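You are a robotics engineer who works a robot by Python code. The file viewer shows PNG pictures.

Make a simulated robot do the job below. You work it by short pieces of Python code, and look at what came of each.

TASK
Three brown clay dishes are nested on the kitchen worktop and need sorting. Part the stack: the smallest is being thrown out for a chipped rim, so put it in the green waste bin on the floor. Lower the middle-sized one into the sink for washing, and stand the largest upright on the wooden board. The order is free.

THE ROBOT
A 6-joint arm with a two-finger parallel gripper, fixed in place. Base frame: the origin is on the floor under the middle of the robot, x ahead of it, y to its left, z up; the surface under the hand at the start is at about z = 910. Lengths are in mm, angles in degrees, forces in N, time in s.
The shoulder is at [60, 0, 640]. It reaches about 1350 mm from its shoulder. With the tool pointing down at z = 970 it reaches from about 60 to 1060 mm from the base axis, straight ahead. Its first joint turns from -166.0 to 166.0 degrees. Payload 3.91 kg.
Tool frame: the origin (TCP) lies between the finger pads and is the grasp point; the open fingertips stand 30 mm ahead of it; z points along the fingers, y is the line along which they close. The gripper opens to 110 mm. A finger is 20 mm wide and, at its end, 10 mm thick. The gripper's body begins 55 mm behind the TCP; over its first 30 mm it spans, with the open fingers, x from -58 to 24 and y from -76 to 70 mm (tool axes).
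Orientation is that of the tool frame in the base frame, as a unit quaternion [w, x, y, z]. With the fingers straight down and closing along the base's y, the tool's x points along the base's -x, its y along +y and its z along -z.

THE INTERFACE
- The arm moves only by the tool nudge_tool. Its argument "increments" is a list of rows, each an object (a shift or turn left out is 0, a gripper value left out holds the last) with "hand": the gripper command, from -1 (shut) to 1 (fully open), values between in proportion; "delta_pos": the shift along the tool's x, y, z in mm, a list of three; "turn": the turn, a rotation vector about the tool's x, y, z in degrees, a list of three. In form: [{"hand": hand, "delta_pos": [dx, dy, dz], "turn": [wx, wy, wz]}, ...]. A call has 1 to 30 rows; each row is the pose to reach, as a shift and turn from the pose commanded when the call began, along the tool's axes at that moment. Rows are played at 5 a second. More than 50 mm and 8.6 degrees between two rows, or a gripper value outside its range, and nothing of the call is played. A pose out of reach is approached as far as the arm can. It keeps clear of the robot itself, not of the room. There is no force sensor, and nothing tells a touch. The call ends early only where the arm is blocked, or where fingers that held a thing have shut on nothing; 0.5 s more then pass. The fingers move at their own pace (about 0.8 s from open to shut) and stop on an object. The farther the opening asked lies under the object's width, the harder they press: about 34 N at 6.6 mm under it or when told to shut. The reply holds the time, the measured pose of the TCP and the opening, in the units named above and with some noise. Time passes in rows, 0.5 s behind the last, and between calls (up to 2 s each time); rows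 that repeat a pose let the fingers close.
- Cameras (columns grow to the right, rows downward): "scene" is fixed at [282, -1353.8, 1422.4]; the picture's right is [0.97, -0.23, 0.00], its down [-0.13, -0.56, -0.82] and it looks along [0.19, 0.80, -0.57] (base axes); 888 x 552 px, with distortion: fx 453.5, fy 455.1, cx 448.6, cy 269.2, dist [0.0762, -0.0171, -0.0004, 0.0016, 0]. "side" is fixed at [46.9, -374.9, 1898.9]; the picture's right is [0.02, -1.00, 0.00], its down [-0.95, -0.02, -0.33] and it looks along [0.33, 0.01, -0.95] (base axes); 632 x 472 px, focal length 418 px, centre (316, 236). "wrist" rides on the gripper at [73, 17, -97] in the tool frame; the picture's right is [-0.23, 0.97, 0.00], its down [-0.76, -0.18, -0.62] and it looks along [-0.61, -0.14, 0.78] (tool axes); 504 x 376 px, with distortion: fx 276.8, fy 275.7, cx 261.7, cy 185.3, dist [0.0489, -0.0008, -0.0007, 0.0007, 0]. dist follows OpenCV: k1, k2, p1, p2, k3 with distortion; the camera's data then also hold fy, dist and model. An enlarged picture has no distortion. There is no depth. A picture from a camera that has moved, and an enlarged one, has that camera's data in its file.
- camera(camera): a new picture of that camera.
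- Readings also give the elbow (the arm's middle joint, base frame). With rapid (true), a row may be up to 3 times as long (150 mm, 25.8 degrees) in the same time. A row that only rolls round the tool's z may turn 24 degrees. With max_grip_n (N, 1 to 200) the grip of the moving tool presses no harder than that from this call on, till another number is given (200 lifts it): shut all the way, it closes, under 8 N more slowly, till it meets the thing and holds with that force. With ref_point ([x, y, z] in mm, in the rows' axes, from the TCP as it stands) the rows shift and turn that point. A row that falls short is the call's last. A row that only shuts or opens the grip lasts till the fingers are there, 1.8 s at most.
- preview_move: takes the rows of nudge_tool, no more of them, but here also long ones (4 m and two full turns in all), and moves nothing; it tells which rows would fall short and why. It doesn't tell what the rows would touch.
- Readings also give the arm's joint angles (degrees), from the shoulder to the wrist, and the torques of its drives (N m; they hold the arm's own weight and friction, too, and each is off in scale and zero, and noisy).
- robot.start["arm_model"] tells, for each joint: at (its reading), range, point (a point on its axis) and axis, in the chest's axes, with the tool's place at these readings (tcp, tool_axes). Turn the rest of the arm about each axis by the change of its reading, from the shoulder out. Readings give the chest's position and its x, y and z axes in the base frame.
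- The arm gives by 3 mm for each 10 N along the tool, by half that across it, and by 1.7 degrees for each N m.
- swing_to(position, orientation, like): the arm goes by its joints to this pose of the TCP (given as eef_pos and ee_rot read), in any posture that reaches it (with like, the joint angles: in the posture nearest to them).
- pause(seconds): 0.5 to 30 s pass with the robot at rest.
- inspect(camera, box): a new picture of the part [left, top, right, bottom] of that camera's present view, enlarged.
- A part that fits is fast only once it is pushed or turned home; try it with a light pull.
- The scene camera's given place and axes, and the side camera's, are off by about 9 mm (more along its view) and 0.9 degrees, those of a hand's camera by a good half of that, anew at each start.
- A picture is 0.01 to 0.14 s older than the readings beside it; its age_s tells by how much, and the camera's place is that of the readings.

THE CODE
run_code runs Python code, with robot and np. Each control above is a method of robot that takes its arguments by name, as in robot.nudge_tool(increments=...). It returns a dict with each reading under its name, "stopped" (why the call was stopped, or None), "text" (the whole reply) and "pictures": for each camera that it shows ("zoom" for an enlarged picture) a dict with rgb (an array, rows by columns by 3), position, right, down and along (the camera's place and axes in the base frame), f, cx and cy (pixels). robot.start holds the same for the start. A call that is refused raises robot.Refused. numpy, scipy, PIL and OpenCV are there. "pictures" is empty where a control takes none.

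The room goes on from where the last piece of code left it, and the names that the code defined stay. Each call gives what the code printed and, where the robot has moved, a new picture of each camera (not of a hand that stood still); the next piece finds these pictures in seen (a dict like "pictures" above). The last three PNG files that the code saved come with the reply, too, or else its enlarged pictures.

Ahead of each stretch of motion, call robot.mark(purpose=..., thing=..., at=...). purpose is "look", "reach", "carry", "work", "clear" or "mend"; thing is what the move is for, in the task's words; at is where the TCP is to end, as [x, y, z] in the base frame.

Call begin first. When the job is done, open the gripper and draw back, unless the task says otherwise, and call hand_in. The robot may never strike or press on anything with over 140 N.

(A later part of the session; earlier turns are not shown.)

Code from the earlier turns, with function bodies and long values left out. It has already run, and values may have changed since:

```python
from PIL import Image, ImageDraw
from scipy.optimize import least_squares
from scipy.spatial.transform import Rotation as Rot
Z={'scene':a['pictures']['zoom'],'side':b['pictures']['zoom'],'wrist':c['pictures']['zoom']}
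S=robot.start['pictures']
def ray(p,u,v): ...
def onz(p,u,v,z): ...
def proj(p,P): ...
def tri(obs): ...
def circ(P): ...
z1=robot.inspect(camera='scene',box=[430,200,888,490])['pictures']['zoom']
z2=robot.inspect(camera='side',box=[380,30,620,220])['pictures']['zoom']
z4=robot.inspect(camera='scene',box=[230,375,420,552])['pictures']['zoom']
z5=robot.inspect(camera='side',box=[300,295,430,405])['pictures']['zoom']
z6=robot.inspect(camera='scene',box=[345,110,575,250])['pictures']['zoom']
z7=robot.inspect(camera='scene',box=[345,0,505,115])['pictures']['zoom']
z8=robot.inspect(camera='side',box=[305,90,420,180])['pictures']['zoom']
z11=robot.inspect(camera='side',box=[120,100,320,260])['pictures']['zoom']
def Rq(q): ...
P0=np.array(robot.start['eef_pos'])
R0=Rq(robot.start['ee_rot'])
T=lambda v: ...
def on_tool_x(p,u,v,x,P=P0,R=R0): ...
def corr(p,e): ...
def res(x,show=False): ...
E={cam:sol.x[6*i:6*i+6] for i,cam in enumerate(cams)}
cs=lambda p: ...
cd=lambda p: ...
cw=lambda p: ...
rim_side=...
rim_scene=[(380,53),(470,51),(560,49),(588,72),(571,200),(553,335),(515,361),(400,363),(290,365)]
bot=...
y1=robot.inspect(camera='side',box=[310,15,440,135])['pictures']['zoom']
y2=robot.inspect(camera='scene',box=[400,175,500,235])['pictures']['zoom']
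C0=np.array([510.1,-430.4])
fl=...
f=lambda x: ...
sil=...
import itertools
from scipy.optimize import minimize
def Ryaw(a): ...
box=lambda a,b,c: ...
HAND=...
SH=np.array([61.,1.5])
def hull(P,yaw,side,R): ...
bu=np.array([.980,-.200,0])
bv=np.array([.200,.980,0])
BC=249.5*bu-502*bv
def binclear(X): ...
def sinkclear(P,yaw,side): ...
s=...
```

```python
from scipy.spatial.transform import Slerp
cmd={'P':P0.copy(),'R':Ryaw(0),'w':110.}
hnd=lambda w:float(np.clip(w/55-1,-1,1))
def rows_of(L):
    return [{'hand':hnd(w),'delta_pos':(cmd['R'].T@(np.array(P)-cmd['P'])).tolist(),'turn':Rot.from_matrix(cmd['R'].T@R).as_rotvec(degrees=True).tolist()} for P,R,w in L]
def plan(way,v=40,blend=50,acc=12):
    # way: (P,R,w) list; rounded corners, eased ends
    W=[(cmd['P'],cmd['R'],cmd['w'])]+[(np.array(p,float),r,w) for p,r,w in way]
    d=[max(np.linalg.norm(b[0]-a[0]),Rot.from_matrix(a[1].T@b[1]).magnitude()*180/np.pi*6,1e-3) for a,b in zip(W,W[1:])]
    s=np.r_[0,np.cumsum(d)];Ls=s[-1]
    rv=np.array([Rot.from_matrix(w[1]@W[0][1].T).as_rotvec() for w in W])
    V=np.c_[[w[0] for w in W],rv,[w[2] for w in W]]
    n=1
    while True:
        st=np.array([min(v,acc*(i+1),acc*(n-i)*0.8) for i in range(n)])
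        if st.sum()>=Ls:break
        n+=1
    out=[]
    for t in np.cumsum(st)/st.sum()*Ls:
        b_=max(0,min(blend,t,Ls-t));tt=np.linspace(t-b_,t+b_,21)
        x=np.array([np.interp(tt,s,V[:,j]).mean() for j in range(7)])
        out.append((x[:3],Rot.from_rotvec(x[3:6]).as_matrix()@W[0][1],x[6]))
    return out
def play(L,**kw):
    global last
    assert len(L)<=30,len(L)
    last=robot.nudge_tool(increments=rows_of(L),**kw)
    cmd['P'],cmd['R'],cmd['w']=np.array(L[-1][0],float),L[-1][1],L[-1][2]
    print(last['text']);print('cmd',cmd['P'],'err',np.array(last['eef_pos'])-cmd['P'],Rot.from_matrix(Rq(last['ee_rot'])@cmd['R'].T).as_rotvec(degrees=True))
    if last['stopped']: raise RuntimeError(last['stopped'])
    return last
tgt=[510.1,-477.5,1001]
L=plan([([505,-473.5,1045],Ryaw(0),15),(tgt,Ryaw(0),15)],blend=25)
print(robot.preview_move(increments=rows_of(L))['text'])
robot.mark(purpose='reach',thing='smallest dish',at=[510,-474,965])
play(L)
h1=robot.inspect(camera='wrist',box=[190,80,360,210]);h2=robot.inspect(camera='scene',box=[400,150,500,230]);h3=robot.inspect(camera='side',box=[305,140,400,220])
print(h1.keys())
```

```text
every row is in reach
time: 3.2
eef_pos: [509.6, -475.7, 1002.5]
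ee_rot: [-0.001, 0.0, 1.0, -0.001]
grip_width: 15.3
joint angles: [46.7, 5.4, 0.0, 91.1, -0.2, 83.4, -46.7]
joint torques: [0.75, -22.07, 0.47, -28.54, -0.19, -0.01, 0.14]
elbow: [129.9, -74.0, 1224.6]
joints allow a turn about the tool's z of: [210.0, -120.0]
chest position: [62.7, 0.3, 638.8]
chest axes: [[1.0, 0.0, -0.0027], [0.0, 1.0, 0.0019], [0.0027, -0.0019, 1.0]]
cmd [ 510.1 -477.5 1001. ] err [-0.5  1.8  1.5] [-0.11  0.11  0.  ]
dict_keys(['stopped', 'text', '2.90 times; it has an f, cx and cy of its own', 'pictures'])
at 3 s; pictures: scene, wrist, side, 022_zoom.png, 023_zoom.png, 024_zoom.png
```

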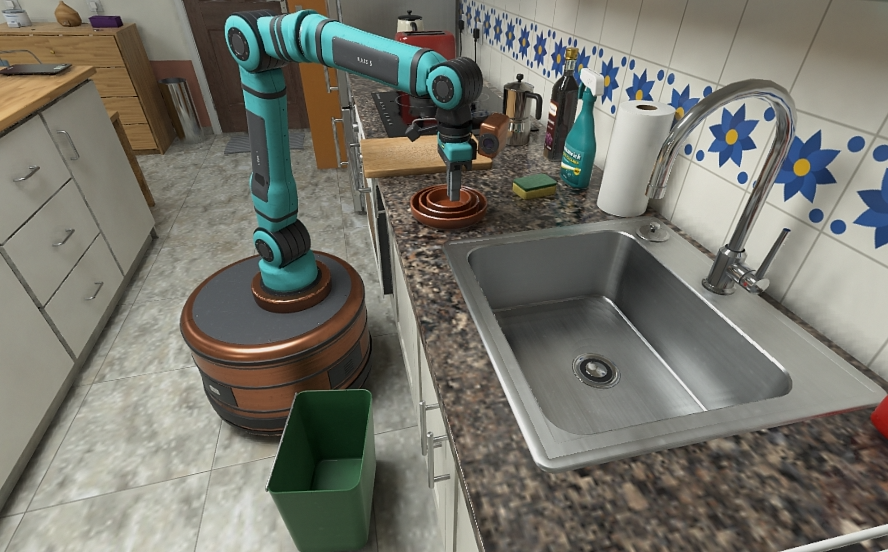

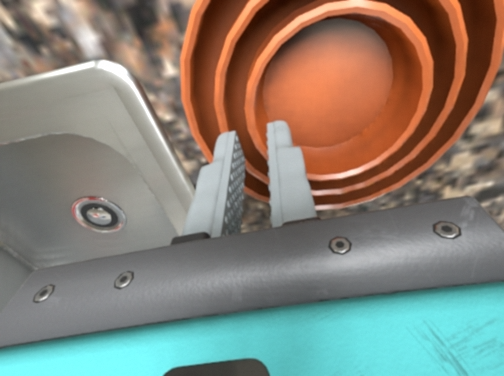

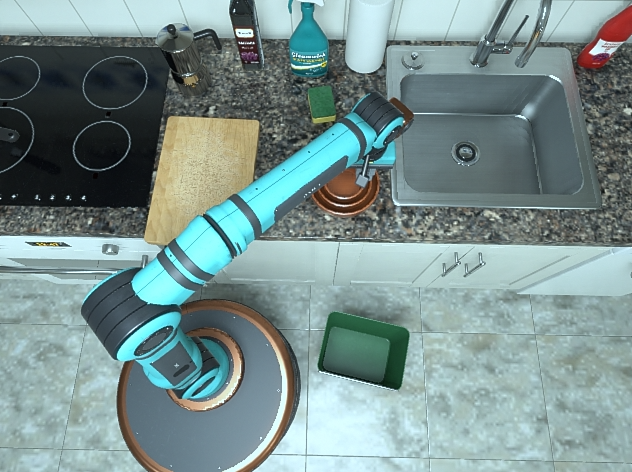

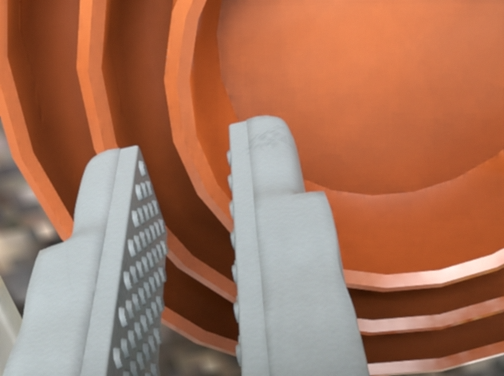

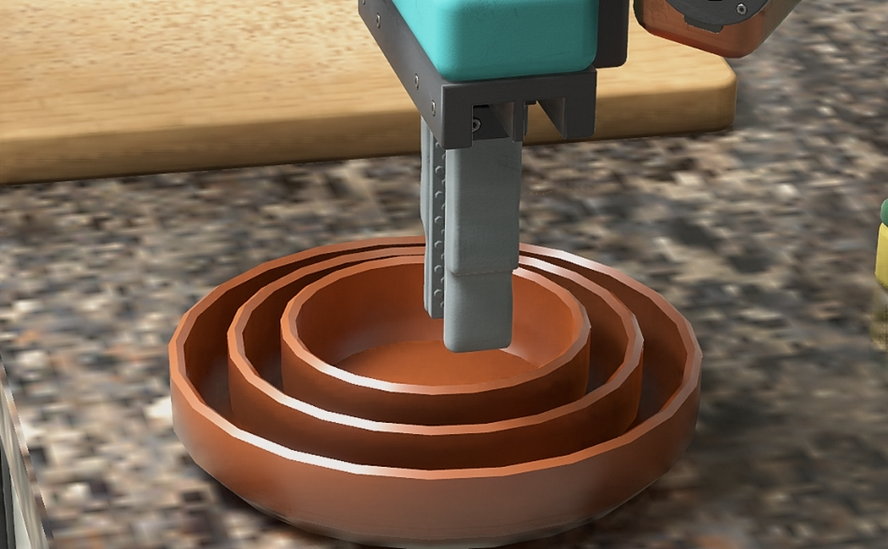

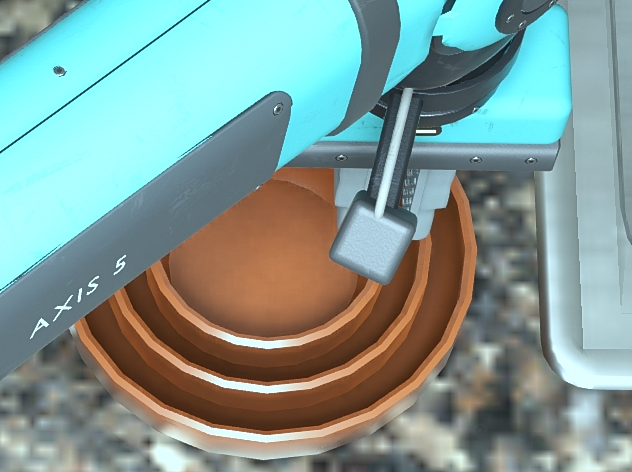

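```python
def ring(c,r,n=120):
    t=np.linspace(0,2*np.pi,n);return np.c_[c[0]+r*np.cos(t),c[1]+r*np.sin(t),t*0+c[2]]
def overlay(p,curves,name,k=2,dots=True):
    im=Image.fromarray(p['rgb']).resize((p['rgb'].shape[1]*k,p['rgb'].shape[0]*k),Image.BICUBIC);d=ImageDraw.Draw(im)
    for X,col in curves:
        uv=(proj(p,X)+.5)*k
        if len(X)>20:
            for u,v in uv:d.ellipse([u-1,v-1,u+1,v+1],fill=col)
        else:d.line([tuple(x) for x in uv],fill=col)
    im.save(name)
g1=robot.inspect(camera='wrist',box=[175,0,504,230])['pictures']['zoom']
g2=robot.inspect(camera='wrist',box=[195,70,315,165])['pictures']['zoom']
for i in range(4):
    r=robot.camera(camera='wrist');print(r['pictures']['wrist']['position'],r['pictures']['wrist']['along'])
print(r['text'],g1['position'],g2['position'])
P1=np.array(last['eef_pos']);R1=Rq(last['ee_rot'])
def fing(P,R,w):
    return [(P+np.array([[10,s*w/2,30],[10,s*(w/2+10),30],[-10,s*(w/2+10),30],[-10,s*w/2,30],[10,s*w/2,30],[10,s*w/2,-20]])@R.T,'red') for s in (1,-1)]
rims=[(ring([*C0,z],r),'cyan') for z,r in ((943,89.1),(943,84),(948,69.2),(948,64),(953,51.3),(953,46.4))]
overlay(cw(g1),rims+fing(P1,R1,15.3),'o1.png');overlay(cw(g2),rims+fing(P1,R1,15.3),'o2.png')
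overlay(cs(h2['pictures']['zoom']),rims+fing(P1,R1,15.3),'o3.png',1)
```

```text
[ 436.3 -458.9 1100.7] [ 0.61 -0.14 -0.78]
[ 436.3 -458.9 1100.7] [ 0.61 -0.14 -0.78]
[ 436.3 -458.9 1100.7] [ 0.61 -0.14 -0.78]
[ 436.3 -458.9 1100.7] [ 0.61 -0.14 -0.78]
taken [ 436.3 -458.9 1100.7] [ 436.3 -458.9 1100.7]
at 3 s; pictures: o1.png, o2.png, o3.png
```

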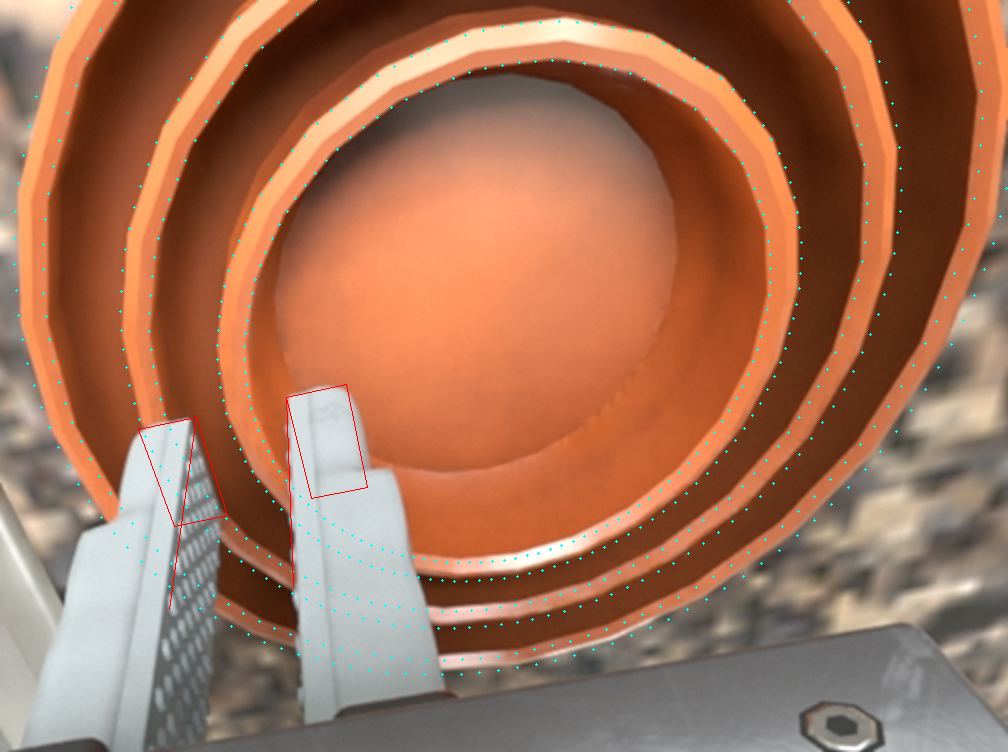

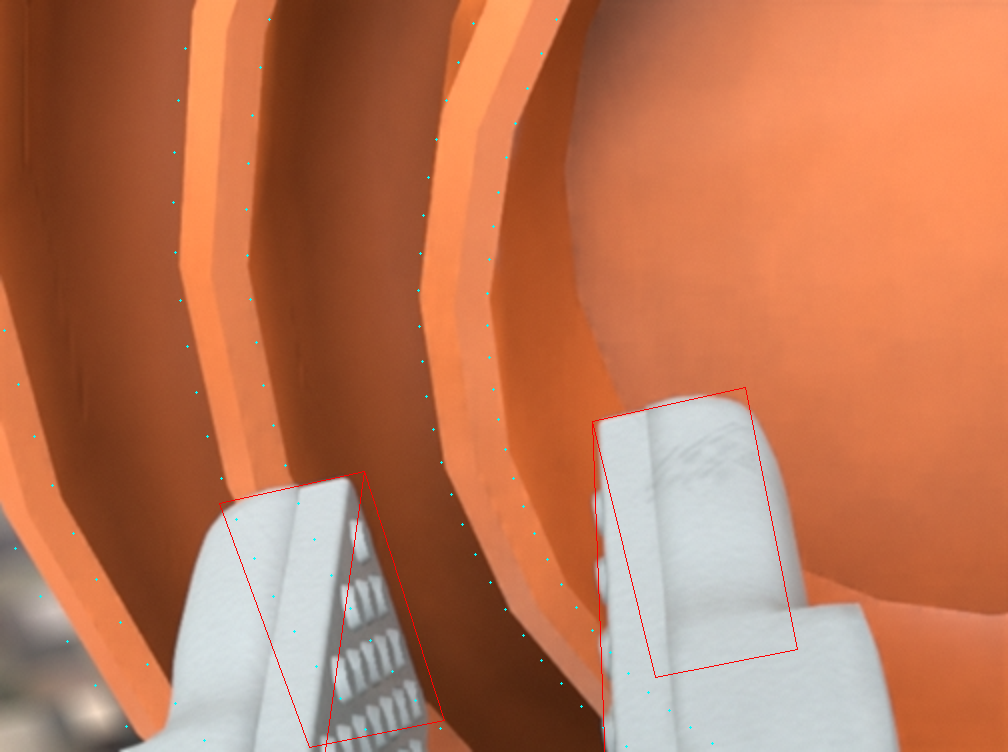

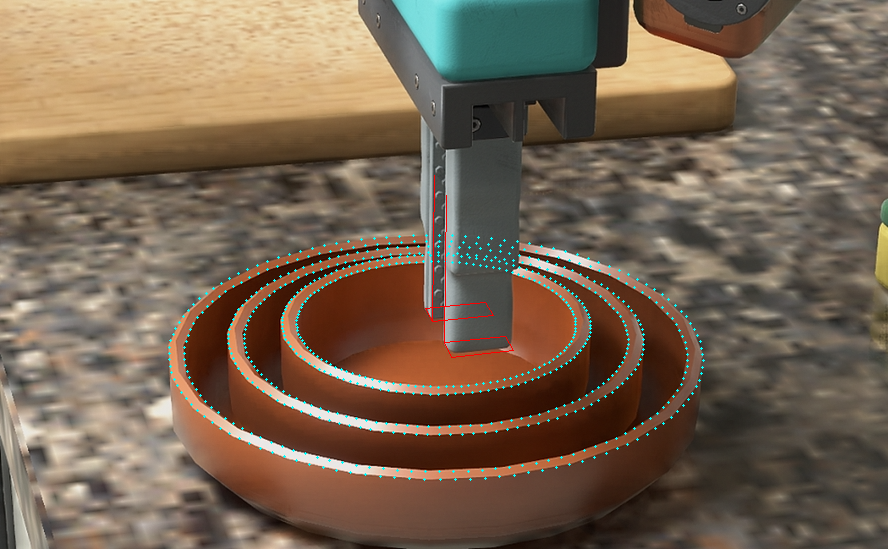

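```python
B=cmd['P'].copy()
L=[(B+np.array(d),Ryaw(0),15) for d in [(0.2,0,-7),(0.3,0.1,-14),(0.3,0.4,-19),(0.3,1.5,-23),(0.3,2.6,-27),(0.3,2.8,-32),(0.3,2.8,-36),(0.3,2.8,-38.5)]]
play(L)
h1=robot.inspect(camera='wrist',box=[175,40,400,210]);h2=robot.inspect(camera='scene',box=[400,160,500,235])
```

```text
time: 5.1
eef_pos: [508.3, -473.8, 976.2]
ee_rot: [0.001, 0.0, 1.0, -0.009]
grip_width: 15.8
joint angles: [46.4, 5.3, 0.0, 94.0, -0.6, 79.7, -46.3]
joint torques: [-0.38, -8.71, 0.82, -6.58, 1.0, 0.52, 0.07]
elbow: [129.3, -74.8, 1225.3]
joints allow a turn about the tool's z of: [210.0, -120.0]
chest position: [60.3, -0.8, 639.3]
chest axes: [[1.0, -0.0002, -0.0014], [0.0002, 1.0, 0.0009], [0.0014, -0.0009, 1.0]]
cmd [ 510.4 -474.7  962.5] err [-2.1  0.9 13.7] [-1.03 -0.11  0.  ]
at 5 s; pictures: scene, wrist, side, 033_zoom.png, 034_zoom.png
```

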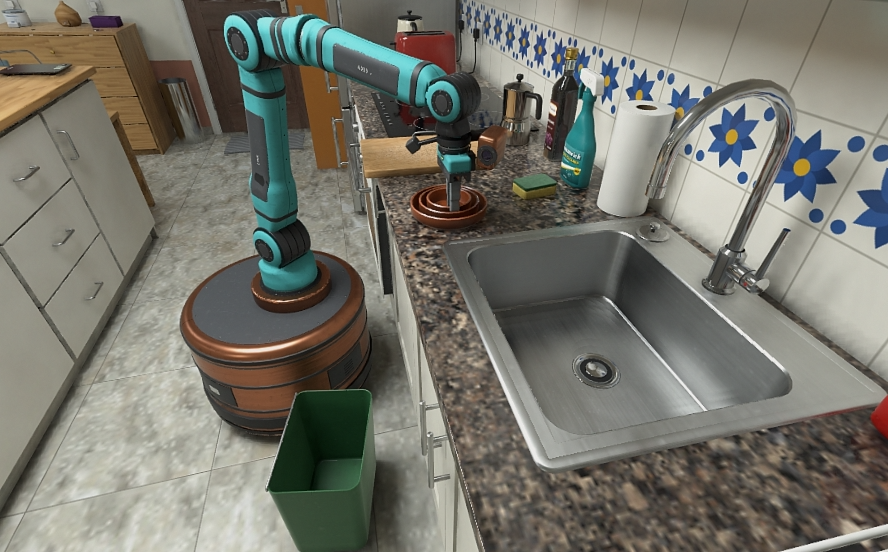

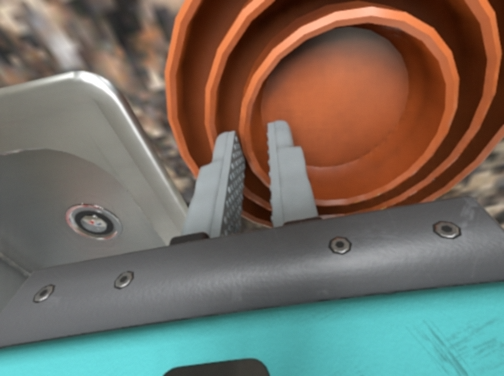

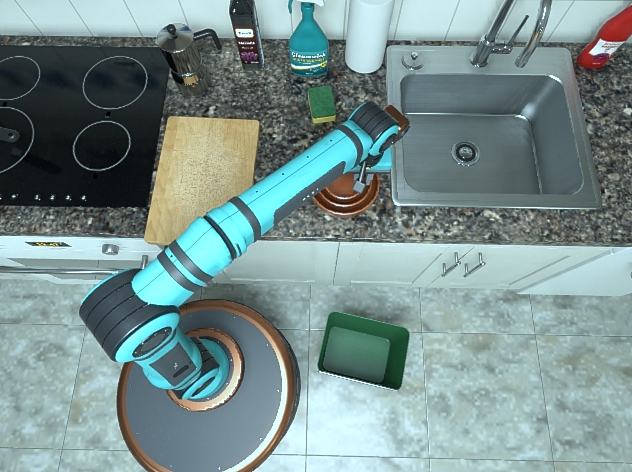

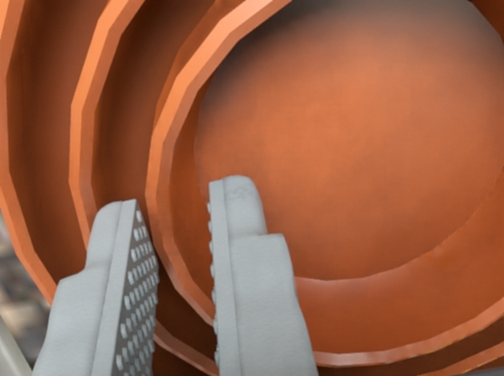

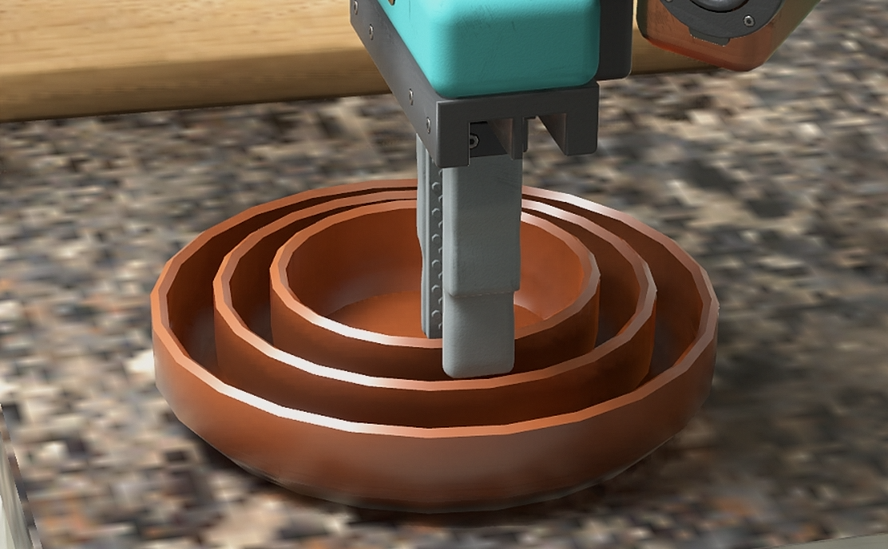

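```python
g1=robot.inspect(camera='wrist',box=[160,0,504,230])['pictures']['zoom']
g2=robot.inspect(camera='wrist',box=[185,90,305,185])['pictures']['zoom']
g3=robot.inspect(camera='side',box=[335,150,395,200])['pictures']['zoom']
P1=np.array(last['eef_pos']);R1=Rq(last['ee_rot']);print(g1['position'])
overlay(cw(g1),rims+fing(P1,R1,15.8),'o1.png');overlay(cw(g2),rims+fing(P1,R1,15.8),'o2.png')
overlay(cd(g3),rims+fing(P1,R1,15.8),'o3.png',1)
```

```text
[ 435.2 -455.9 1073.7]
at 5 s; pictures: o1.png, o2.png, o3.png
```

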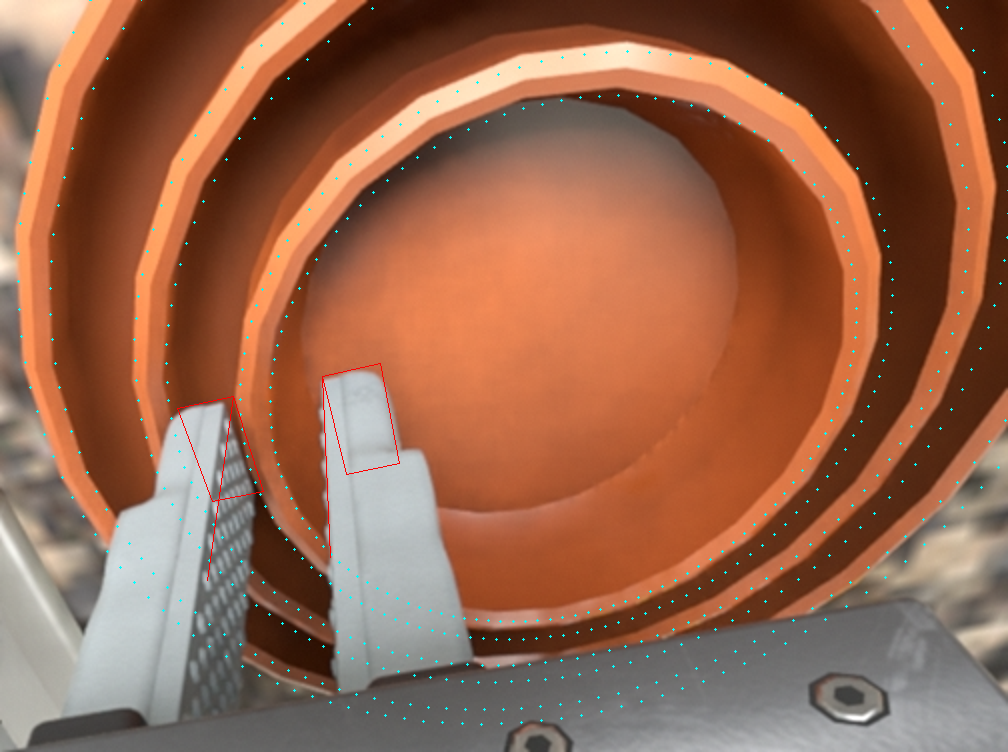

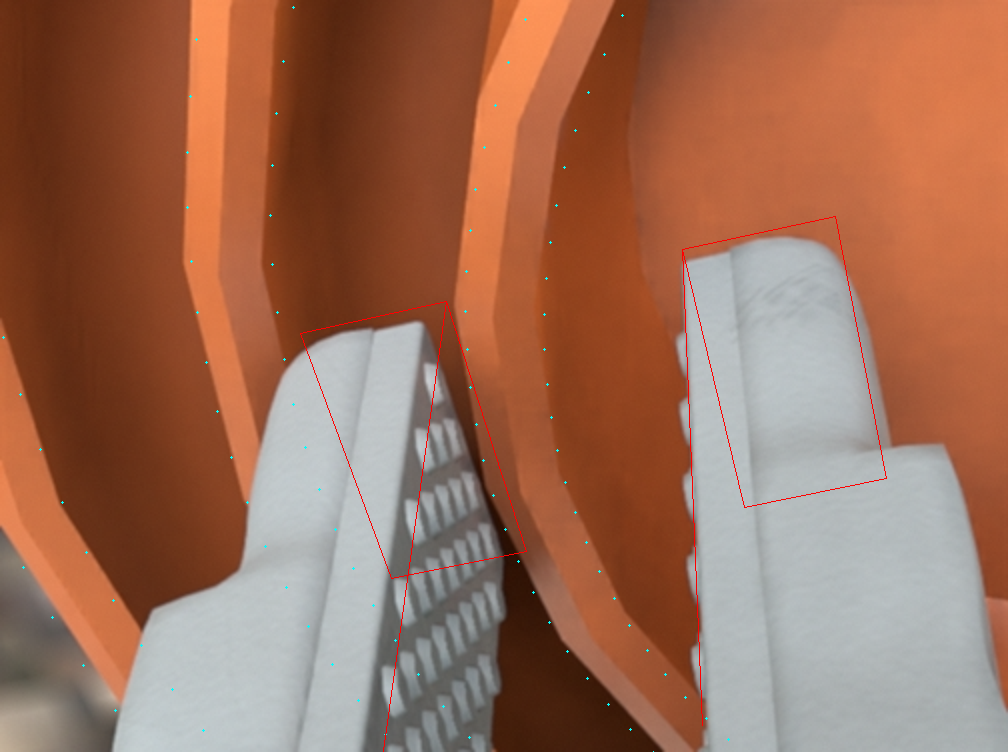

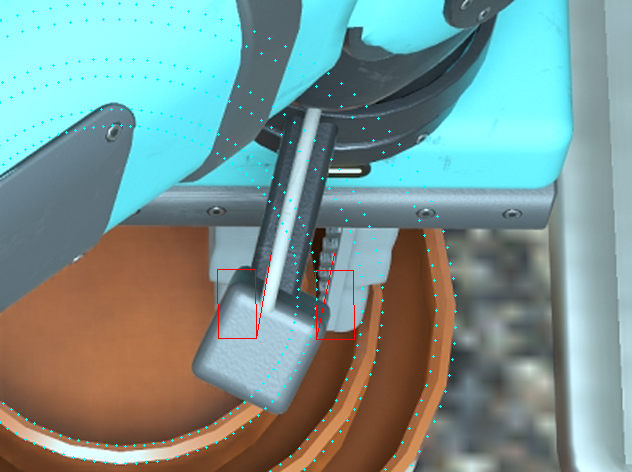

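```python
B=cmd['P'].copy()
robot.mark(purpose='mend',thing='smallest dish',at=(B+[0,2.8,0]).tolist())
L=[(B+np.array(d),Ryaw(0),15) for d in [(0,0.4,9),(0,1.8,15),(0,3.8,15),(0,4,12),(0,3.8,7),(0,3.2,3),(0,2.8,0)]]
play(L)
h1=robot.inspect(camera='wrist',box=[160,0,504,230]);h2=robot.inspect(camera='scene',box=[400,160,500,235]);print(h1['pictures']['zoom']['position'])
```

```text
time: 7.0
eef_pos: [508.8, -471.7, 962.8]
ee_rot: [-0.001, 0.0, 1.0, 0.002]
grip_width: 15.2
joint angles: [46.5, 5.3, 0.0, 95.3, 0.1, 79.2, -46.5]
joint torques: [1.55, -22.19, 0.81, -27.83, -0.15, -0.11, 0.11]
elbow: [129.3, -74.8, 1225.3]
joints allow a turn about the tool's z of: [210.0, -120.0]
chest position: [62.0, -1.0, 640.1]
chest axes: [[1.0, 0.0, -0.0027], [0.0, 1.0, 0.0019], [0.0027, -0.0019, 1.0]]
cmd [ 510.4 -471.9  962.5] err [-1.6  0.2  0.3] [0.23 0.11 0.  ]
[ 435.1 -454.  1060.3]
at 7 s; pictures: scene, wrist, side, 040_zoom.png, 041_zoom.png
```

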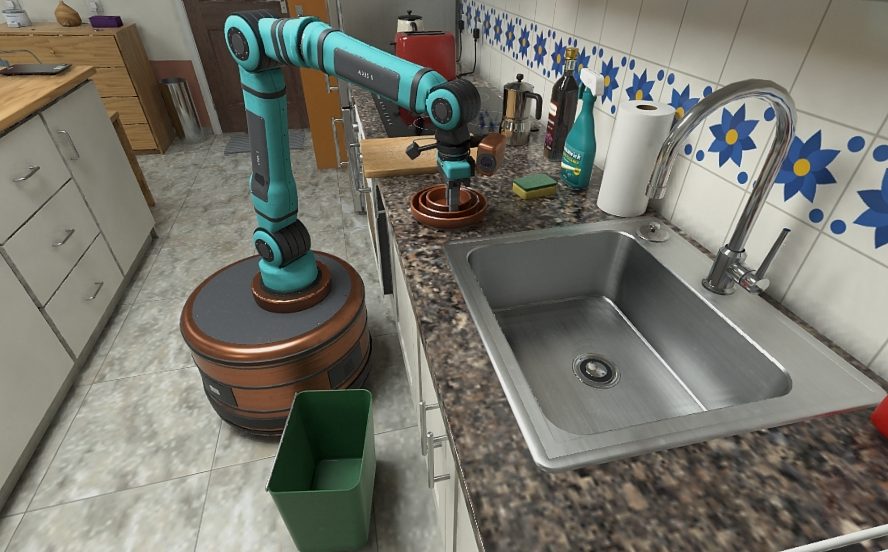

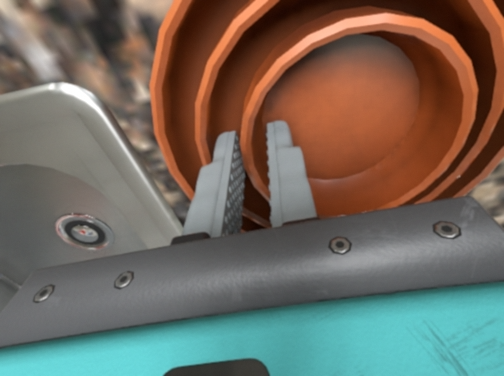

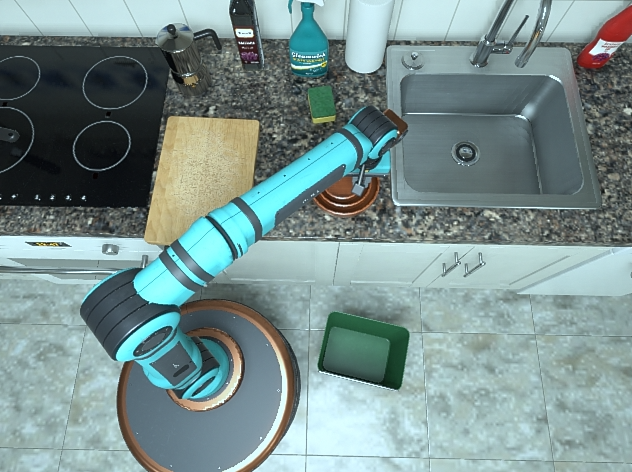

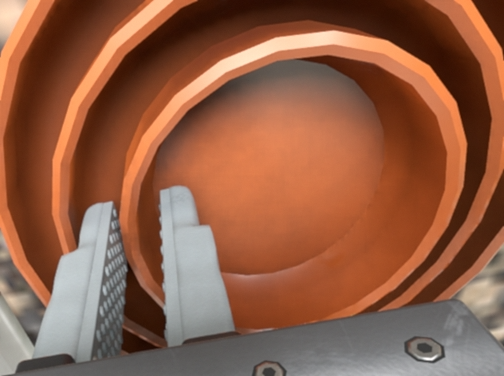

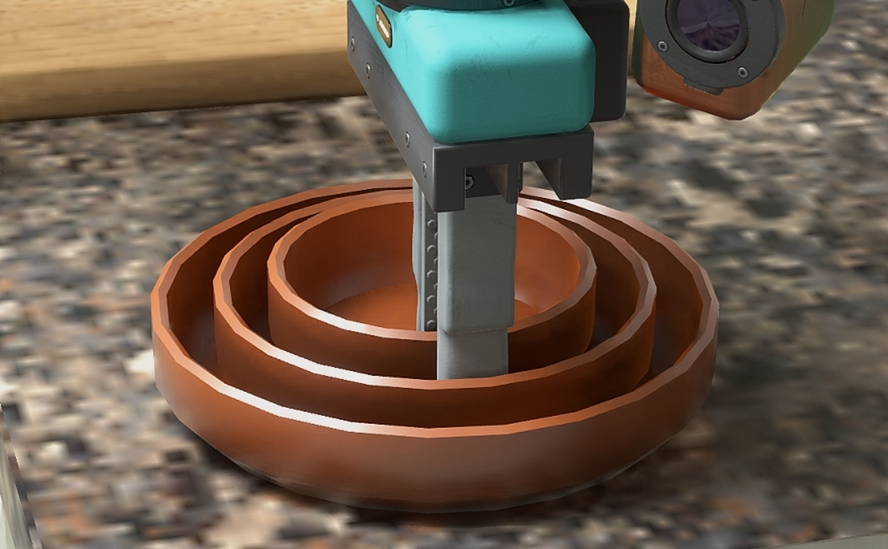

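```python
robot.mark(purpose='reach',thing='smallest dish',at=cmd['P'].tolist())
play([(cmd['P']+[0,-0.5,0.5],Ryaw(0),0)])
h1=robot.inspect(camera='wrist',box=[160,0,504,230]);h2=robot.inspect(camera='scene',box=[400,160,500,235])
YB=-47
Pb=np.array([139.,-531])
B=cmd['P'].copy()
L=plan([(B+[0,0,85],Ryaw(0),0),([260,-530,1040],Ryaw(-30),0),([150,-535,900],Ryaw(-42),0),([*Pb,520],Ryaw(YB),0),([*Pb,420],Ryaw(YB),0)],v=47,blend=45,acc=13)
print(len(L));print(robot.preview_move(increments=rows_of(L))['text'])
for p,_,_ in L:print(p)
print(robot.preview_move(increments=rows_of(L[::3]+[(np.r_[Pb,z],Ryaw(YB),0) for z in (400,300,200,100,40)]))['text'])
```

```text
time: 7.5
eef_pos: [509.0, -471.5, 963.0]
ee_rot: [-0.001, 0.0, 1.0, 0.002]
grip_width: 7.4
joint angles: [46.5, 5.3, 0.0, 95.3, 0.1, 79.3, -46.5]
joint torques: [1.71, -21.44, 0.55, -28.06, -0.09, -0.08, 0.09]
elbow: [129.3, -74.8, 1225.3]
joints allow a turn about the tool's z of: [210.0, -120.0]
chest position: [62.0, -1.0, 640.1]
chest axes: [[1.0, 0.0, -0.0027], [0.0, 1.0, 0.0019], [0.0027, -0.0019, 1.0]]
cmd [ 510.4 -472.4  963. ] err [-1.4  0.9  0. ] [0.23 0.11 0.  ]
25
every row is in reach
[ 510.4  -472.4   975.65]
[ 510.4  -472.4  1000.95]
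[ 502.92 -474.12 1030.99]
[ 474.14 -480.74 1046.26]
[ 430.16 -490.86 1045.44]
[ 385.61 -501.11 1044.01]
[ 341.06 -511.35 1042.59]
[ 296.69 -521.5  1040.79]
[ 257.76 -528.66 1027.45]
[ 226.66 -531.52  997.56]
[ 198.41 -532.8   961.61]
[ 170.82 -534.04  925.42]
[ 153.25 -534.62  885.61]
[ 148.3  -534.38  841.21]
[ 146.97 -533.9   795.49]
[ 145.65 -533.42  749.78]
[ 144.33 -532.94  704.06]
[ 143.   -532.46  658.35]
[ 141.68 -531.98  612.63]
[ 140.36 -531.49  566.92]
[ 139.36 -531.13  521.2 ]
[ 139.01 -531.    480.72]
[ 139.   -531.    450.36]
[ 139.   -531.    430.12]
[ 139. -531.  420.]
every row is in reach
at 8 s; pictures: scene, wrist, side, 044_zoom.png, 045_zoom.png
```

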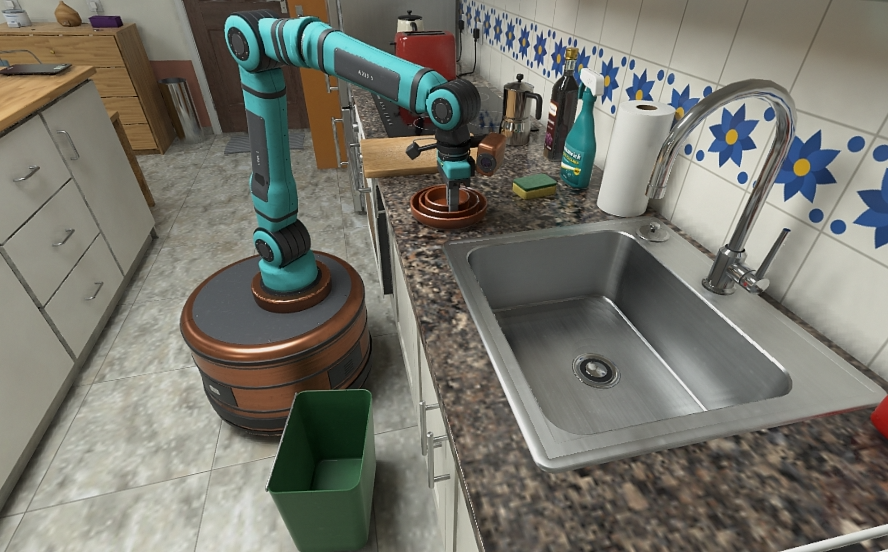

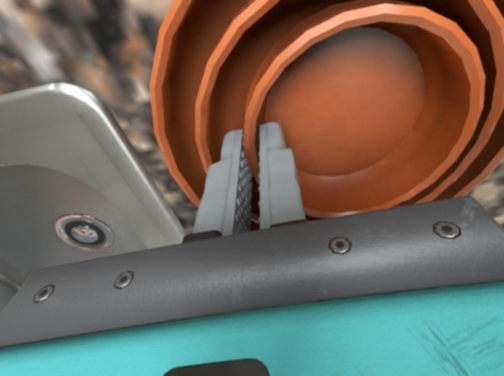

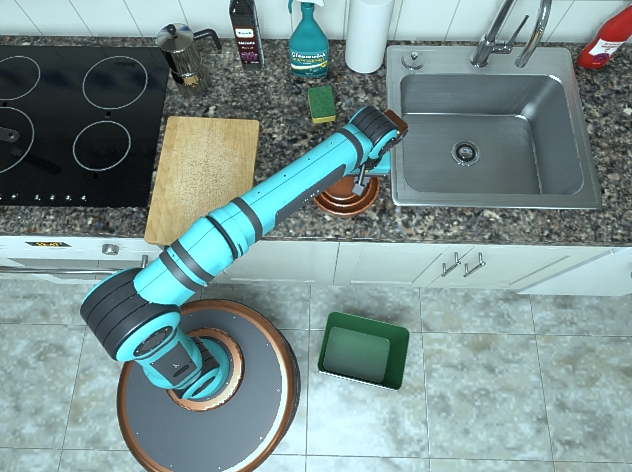

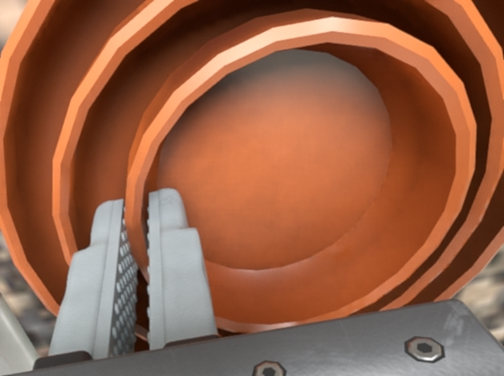

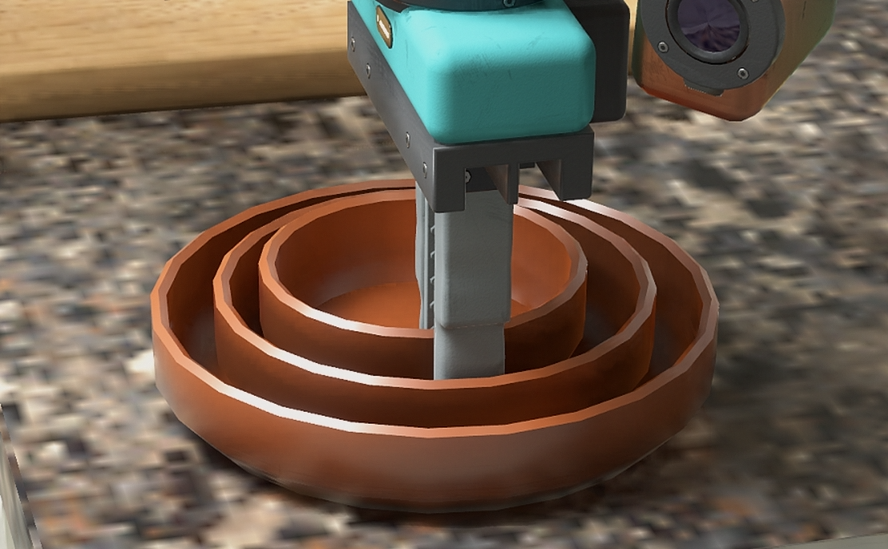

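```python
robot.mark(purpose='carry',thing='smallest dish',at=[139,-531,52])
play(L)
h1=robot.inspect(camera='scene',box=[220,290,440,552])['pictures']['zoom'];h2=robot.inspect(camera='side',box=[290,280,440,420])['pictures']['zoom'];h3=robot.inspect(camera='scene',box=[400,175,500,235])['pictures']['zoom']
```

```text
time: 14.0
eef_pos: [136.3, -529.4, 420.9]
ee_rot: [0.0, 0.398, 0.917, 0.001]
grip_width: 7.3
joint angles: [81.9, 28.8, 0.0, 133.9, 0.3, 17.2, -35.2]
joint torques: [1.17, -29.07, 0.45, -12.72, 0.03, 0.07, 0.02]
elbow: [109.1, -321.2, 1140.4]
joints allow a turn about the tool's z of: [200.0, -140.0]
chest position: [61.4, -2.2, 640.8]
chest axes: [[1.0, 0.0, -0.0015], [0.0, 1.0, 0.0034], [0.0015, -0.0034, 1.0]]
cmd [ 139. -531.  420.] err [-2.7  1.6  0.9] [ 0.11 -0.05  0.08]
at 14 s; pictures: scene, wrist, side, 050_zoom.png, 051_zoom.png, 052_zoom.png
```

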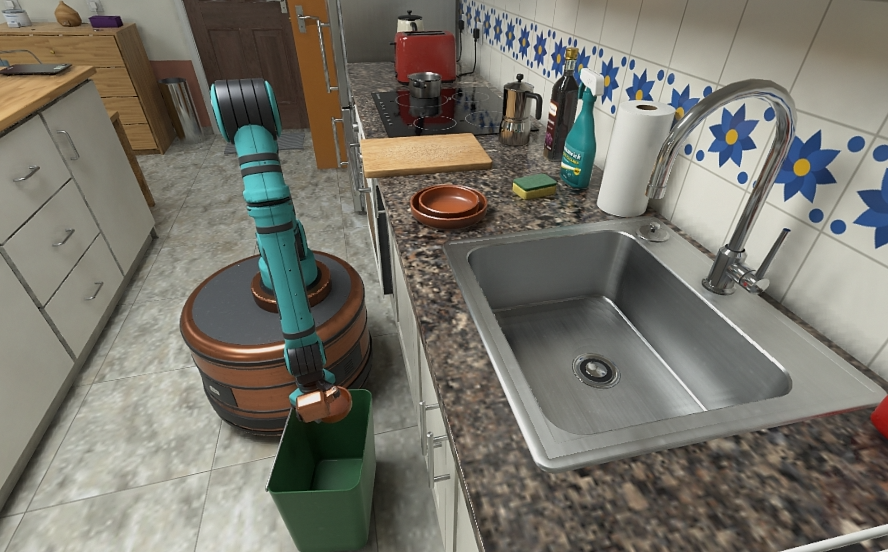

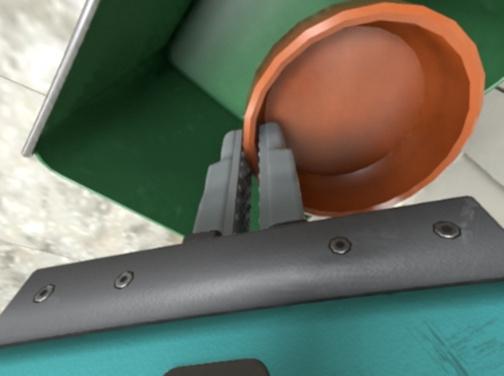

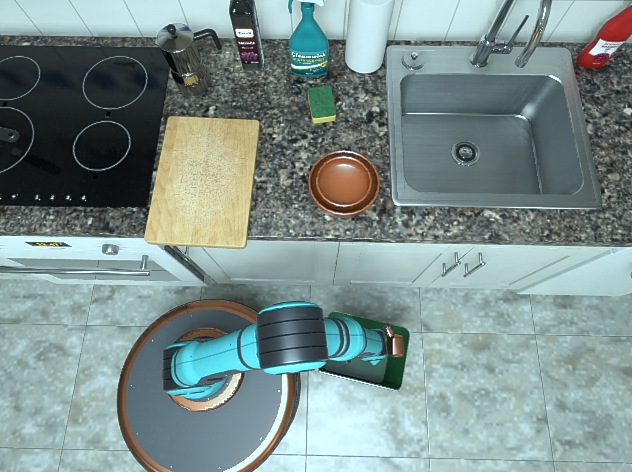

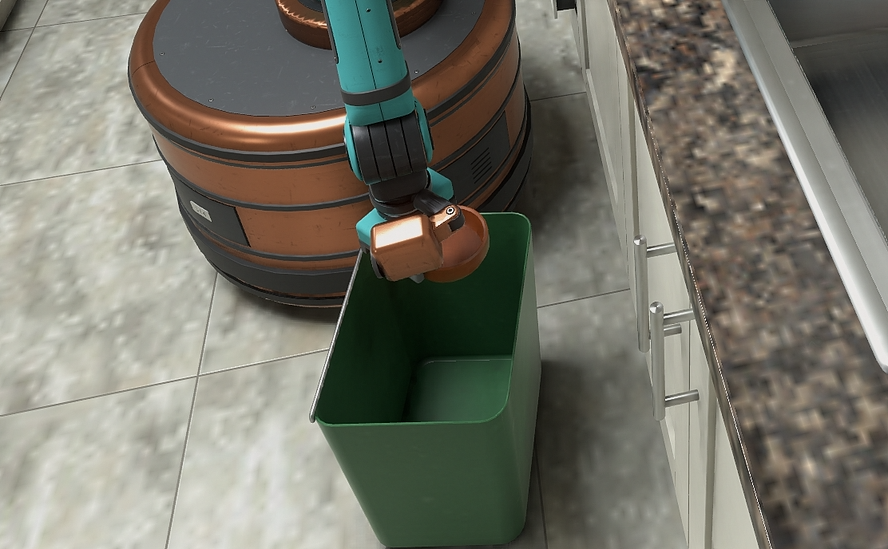

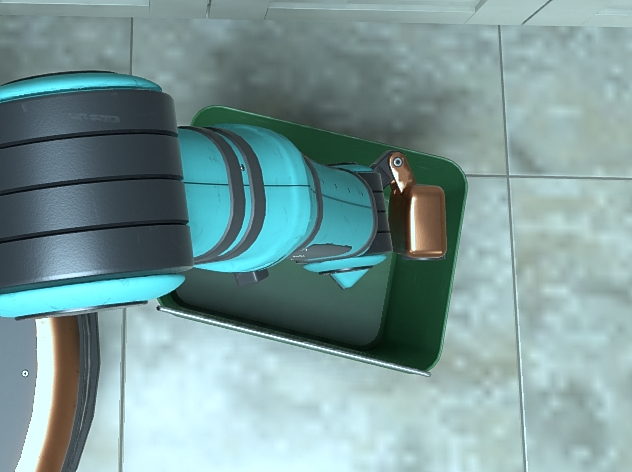

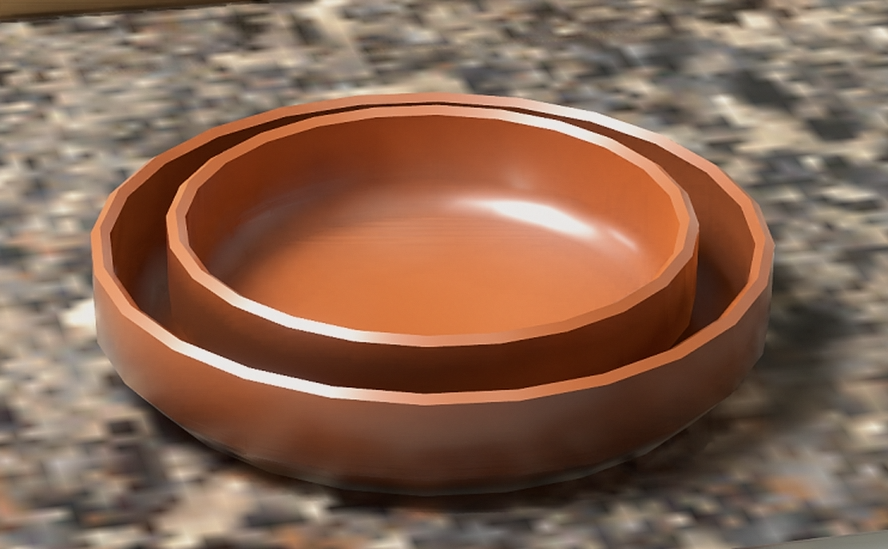

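```python
P1=np.array(last['eef_pos']);R1=Rq(last['ee_rot'])
g1=robot.inspect(camera='wrist',box=[0,0,300,250])['pictures']['zoom']
g2=robot.inspect(camera='wrist',box=[200,0,504,230])['pictures']['zoom']
g3=robot.inspect(camera='scene',box=[275,360,375,435])['pictures']['zoom']
W=cw(seen['wrist'])
print('rodB',tri([(W,25,153),(cs(z4),262,359),(cd(z5),461,412)]),onz(W,25,153,333))
for uv in [(45,165),(120,205),(175,233),(60,100),(95,15),(495,83)]:
    X=onz(W,*uv,333);print(uv,X,(X-BC)@bu,(X-BC)@bv)
for uv in [(170,50),(180,70),(230,108),(195,5)]:
    X=onz(W,*uv,5);print('floor',uv,X,(X-BC)@bu,(X-BC)@bv)
print('bolt',tri([(cs(h1),450,211),(cd(h2),397,161)]))
for nm,uv,z in [('bolt',(399,151),570),('or1',(445,187),540),('or2',(446,256),540),('or3',(410,261),540),('body',(345,289),510),('cam',(238,286),535),('cam2',(267,278),535),('wrist',(340,274),625)]:
    X=onz(cd(h2),*uv,z);print(nm,X-P1,'u,v',round((X-BC)@bu),round((X-BC)@bv),'clear',binclear((X-[0,0,370])[None]))
def fit_rim(obs,r,c0):
    def f(x):
        n=Rot.from_rotvec([x[3],x[4],0],degrees=True).apply([0,0,1]);o=[]
        for p,uvs in obs:
            for u,v in uvs:
                d=ray(p,u,v);X=p['position']+d*((x[:3]-p['position'])@n)/(d@n);o.append(np.linalg.norm(X-x[:3])-r)
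        return np.array(o)
    s=least_squares(f,np.r_[c0,0,0]);return s.x,s.fun
def binring(z):
    f=z/333;hu=95+14*f-28;hv=136+16*f-28;o=[]
    for t in np.linspace(0,2*np.pi,41):o.append(BC+bu*(np.sign(np.cos(t))*hu+28*np.cos(t))+bv*(np.sign(np.sin(t))*hv+28*np.sin(t))+[0,0,z])
    o=np.array(o);return np.vstack([np.linspace(a,b,max(2,int(np.linalg.norm(a-b)/5))) for a,b in zip(o,o[1:])])
dc=P1+R1@np.array([4,48,10])
cur=[(binring(333),'yellow'),(binring(5),'red'),(ring(dc,51),'cyan'),(ring(dc-[0,0,33],43),'cyan')]
overlay(cw(g1),cur,'o1.png');overlay(cw(g2),cur,'o2.png');overlay(cs(g3),cur+fing(P1,R1,7.3),'o3.png',1)
```

```text
rodB (array([   3.6 , -658.57,  331.  ]), [3.1, 0.7, 2.6]) [   2.07 -654.87  333.  ]
(45, 165) [  15.6  -659.91  333.  ] -102.32796270289947 -141.38857891100167
(120, 205) [  75.74 -675.84  333.  ] -40.205412914913644 -144.9781115721126
(175, 233) [ 131.12 -688.19  333.  ] 16.53513431788919 -146.0010641555386
(60, 100) [  19.93 -595.82  333.  ] -110.90740623442365 -77.71587075294866
(95, 15) [  32.01 -531.67  333.  ] -111.89205019084162 -12.438057593985535
(495, 83) [ 266.12 -443.15  333.  ] 99.82223025183184 121.14141333085685
floor (170, 50) [  25.68 -639.76    5.  ] -96.48305964099066 -119.62906042041654
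floor (180, 70) [  50.7  -662.18    5.  ] -67.47738223140963 -136.59421009325365
floor (230, 108) [ 157.34 -681.24    5.  ] 40.8401216106256 -133.94993984887083
floor (195, 5) [  39.66 -559.13    5.  ] -98.90397841343767 -37.81183221984088
bolt (array([ 195.25, -593.69,  568.16]), [0.7, 0.7])
bolt [ 68.58 -65.98 149.1 ] u,v 70 -40 clear [33.15]
or1 [  39.94 -112.95  119.1 ] u,v 52 -92 clear [50.56]
or2 [ -22.23 -111.2   119.1 ] u,v -10 -103 clear [41.4]
or3 [-27.44 -77.89 119.1 ] u,v -21 -71 clear [73.]
body [-52.7  -21.44  89.1 ] u,v -58 -21 clear [43.38]
cam [-52.99  80.03 114.1 ] u,v -78 78 clear [23.85]
cam2 [-45.33  53.36 114.1 ] u,v -65 54 clear [36.7]
wrist [-43.42  -2.6  204.1 ] u,v -52 -1 clear [53.54]
at 14 s; pictures: o1.png, o2.png, o3.png
```

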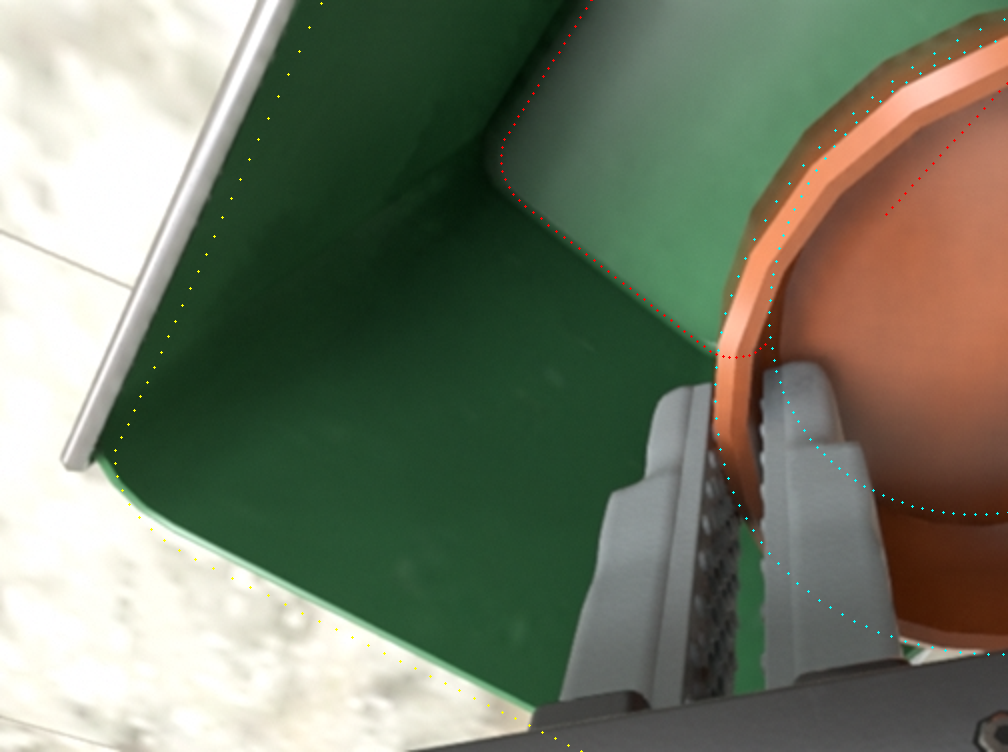

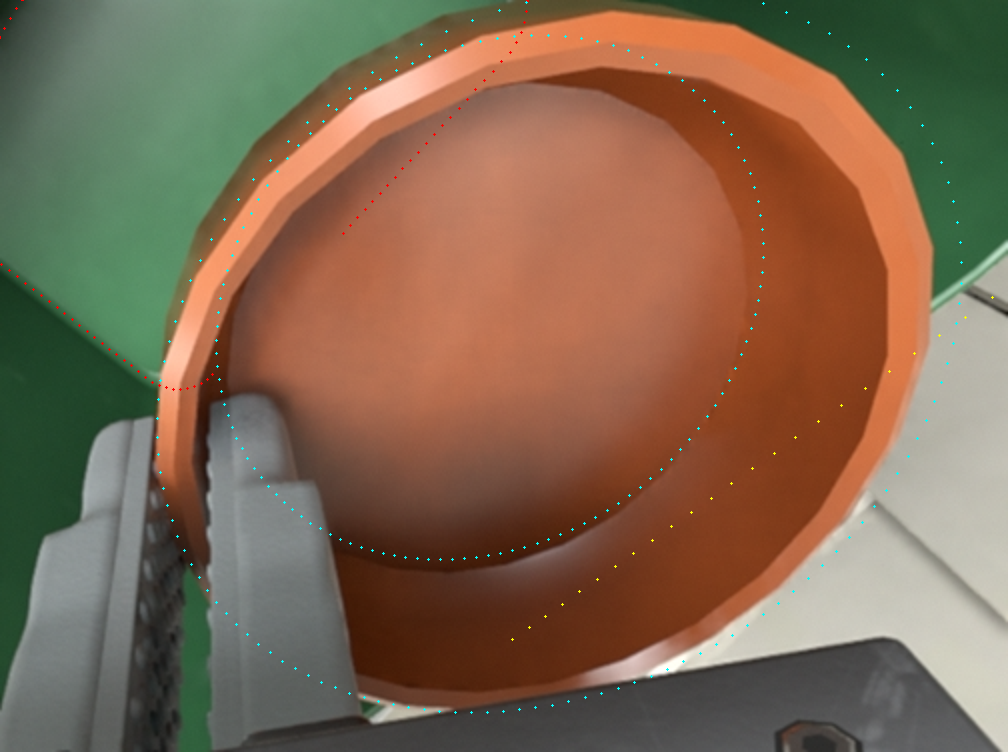

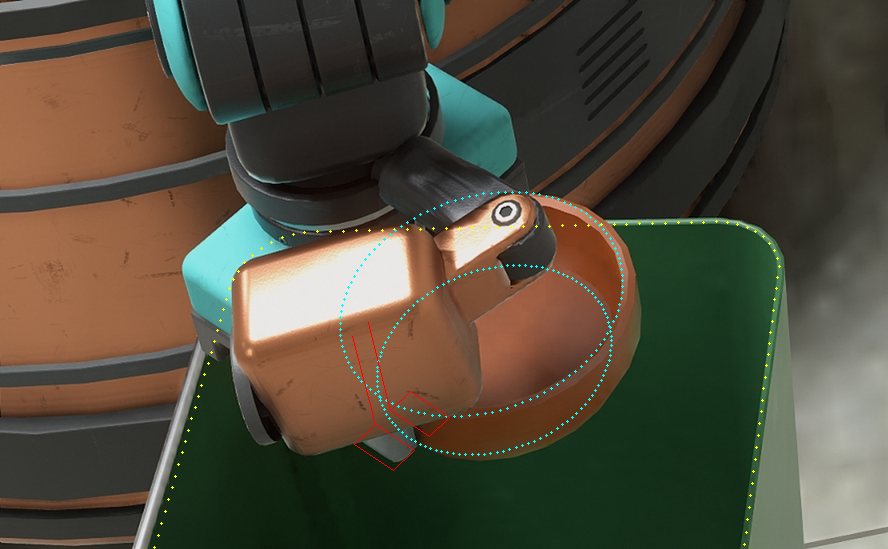

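```python
L=plan([([139,-532,64],Ryaw(YB),0)],v=40,acc=11)+[(np.array([139,-532,59.]),Ryaw(YB),0),(np.array([139,-532,56.]),Ryaw(YB),0)]
play(L)
h1=robot.inspect(camera='scene',box=[250,370,400,520])['pictures']['zoom'];h2=robot.inspect(camera='wrist',box=[0,0,504,260])['pictures']['zoom']
```

```text
time: 17.4
eef_pos: [137.2, -531.0, 56.2]
ee_rot: [-0.001, 0.398, 0.917, 0.001]
grip_width: 7.3
joint angles: [81.8, 68.6, 0.0, 119.7, -0.7, -8.5, -34.2]
joint torques: [0.71, -38.98, 0.06, 0.25, -0.18, -0.15, 0.2]
elbow: [139.9, -562.3, 813.5]
joints allow a turn about the tool's z of: [210.0, -140.0]
chest position: [61.2, -2.9, 639.3]
chest axes: [[1.0, 0.0, -0.0016], [0.0, 1.0, 0.0047], [0.0016, -0.0047, 1.0]]
cmd [ 139. -532.   56.] err [-1.8  1.   0.2] [0.15 0.06 0.08]
at 17 s; pictures: scene, wrist, side, 058_zoom.png, 059_zoom.png
```

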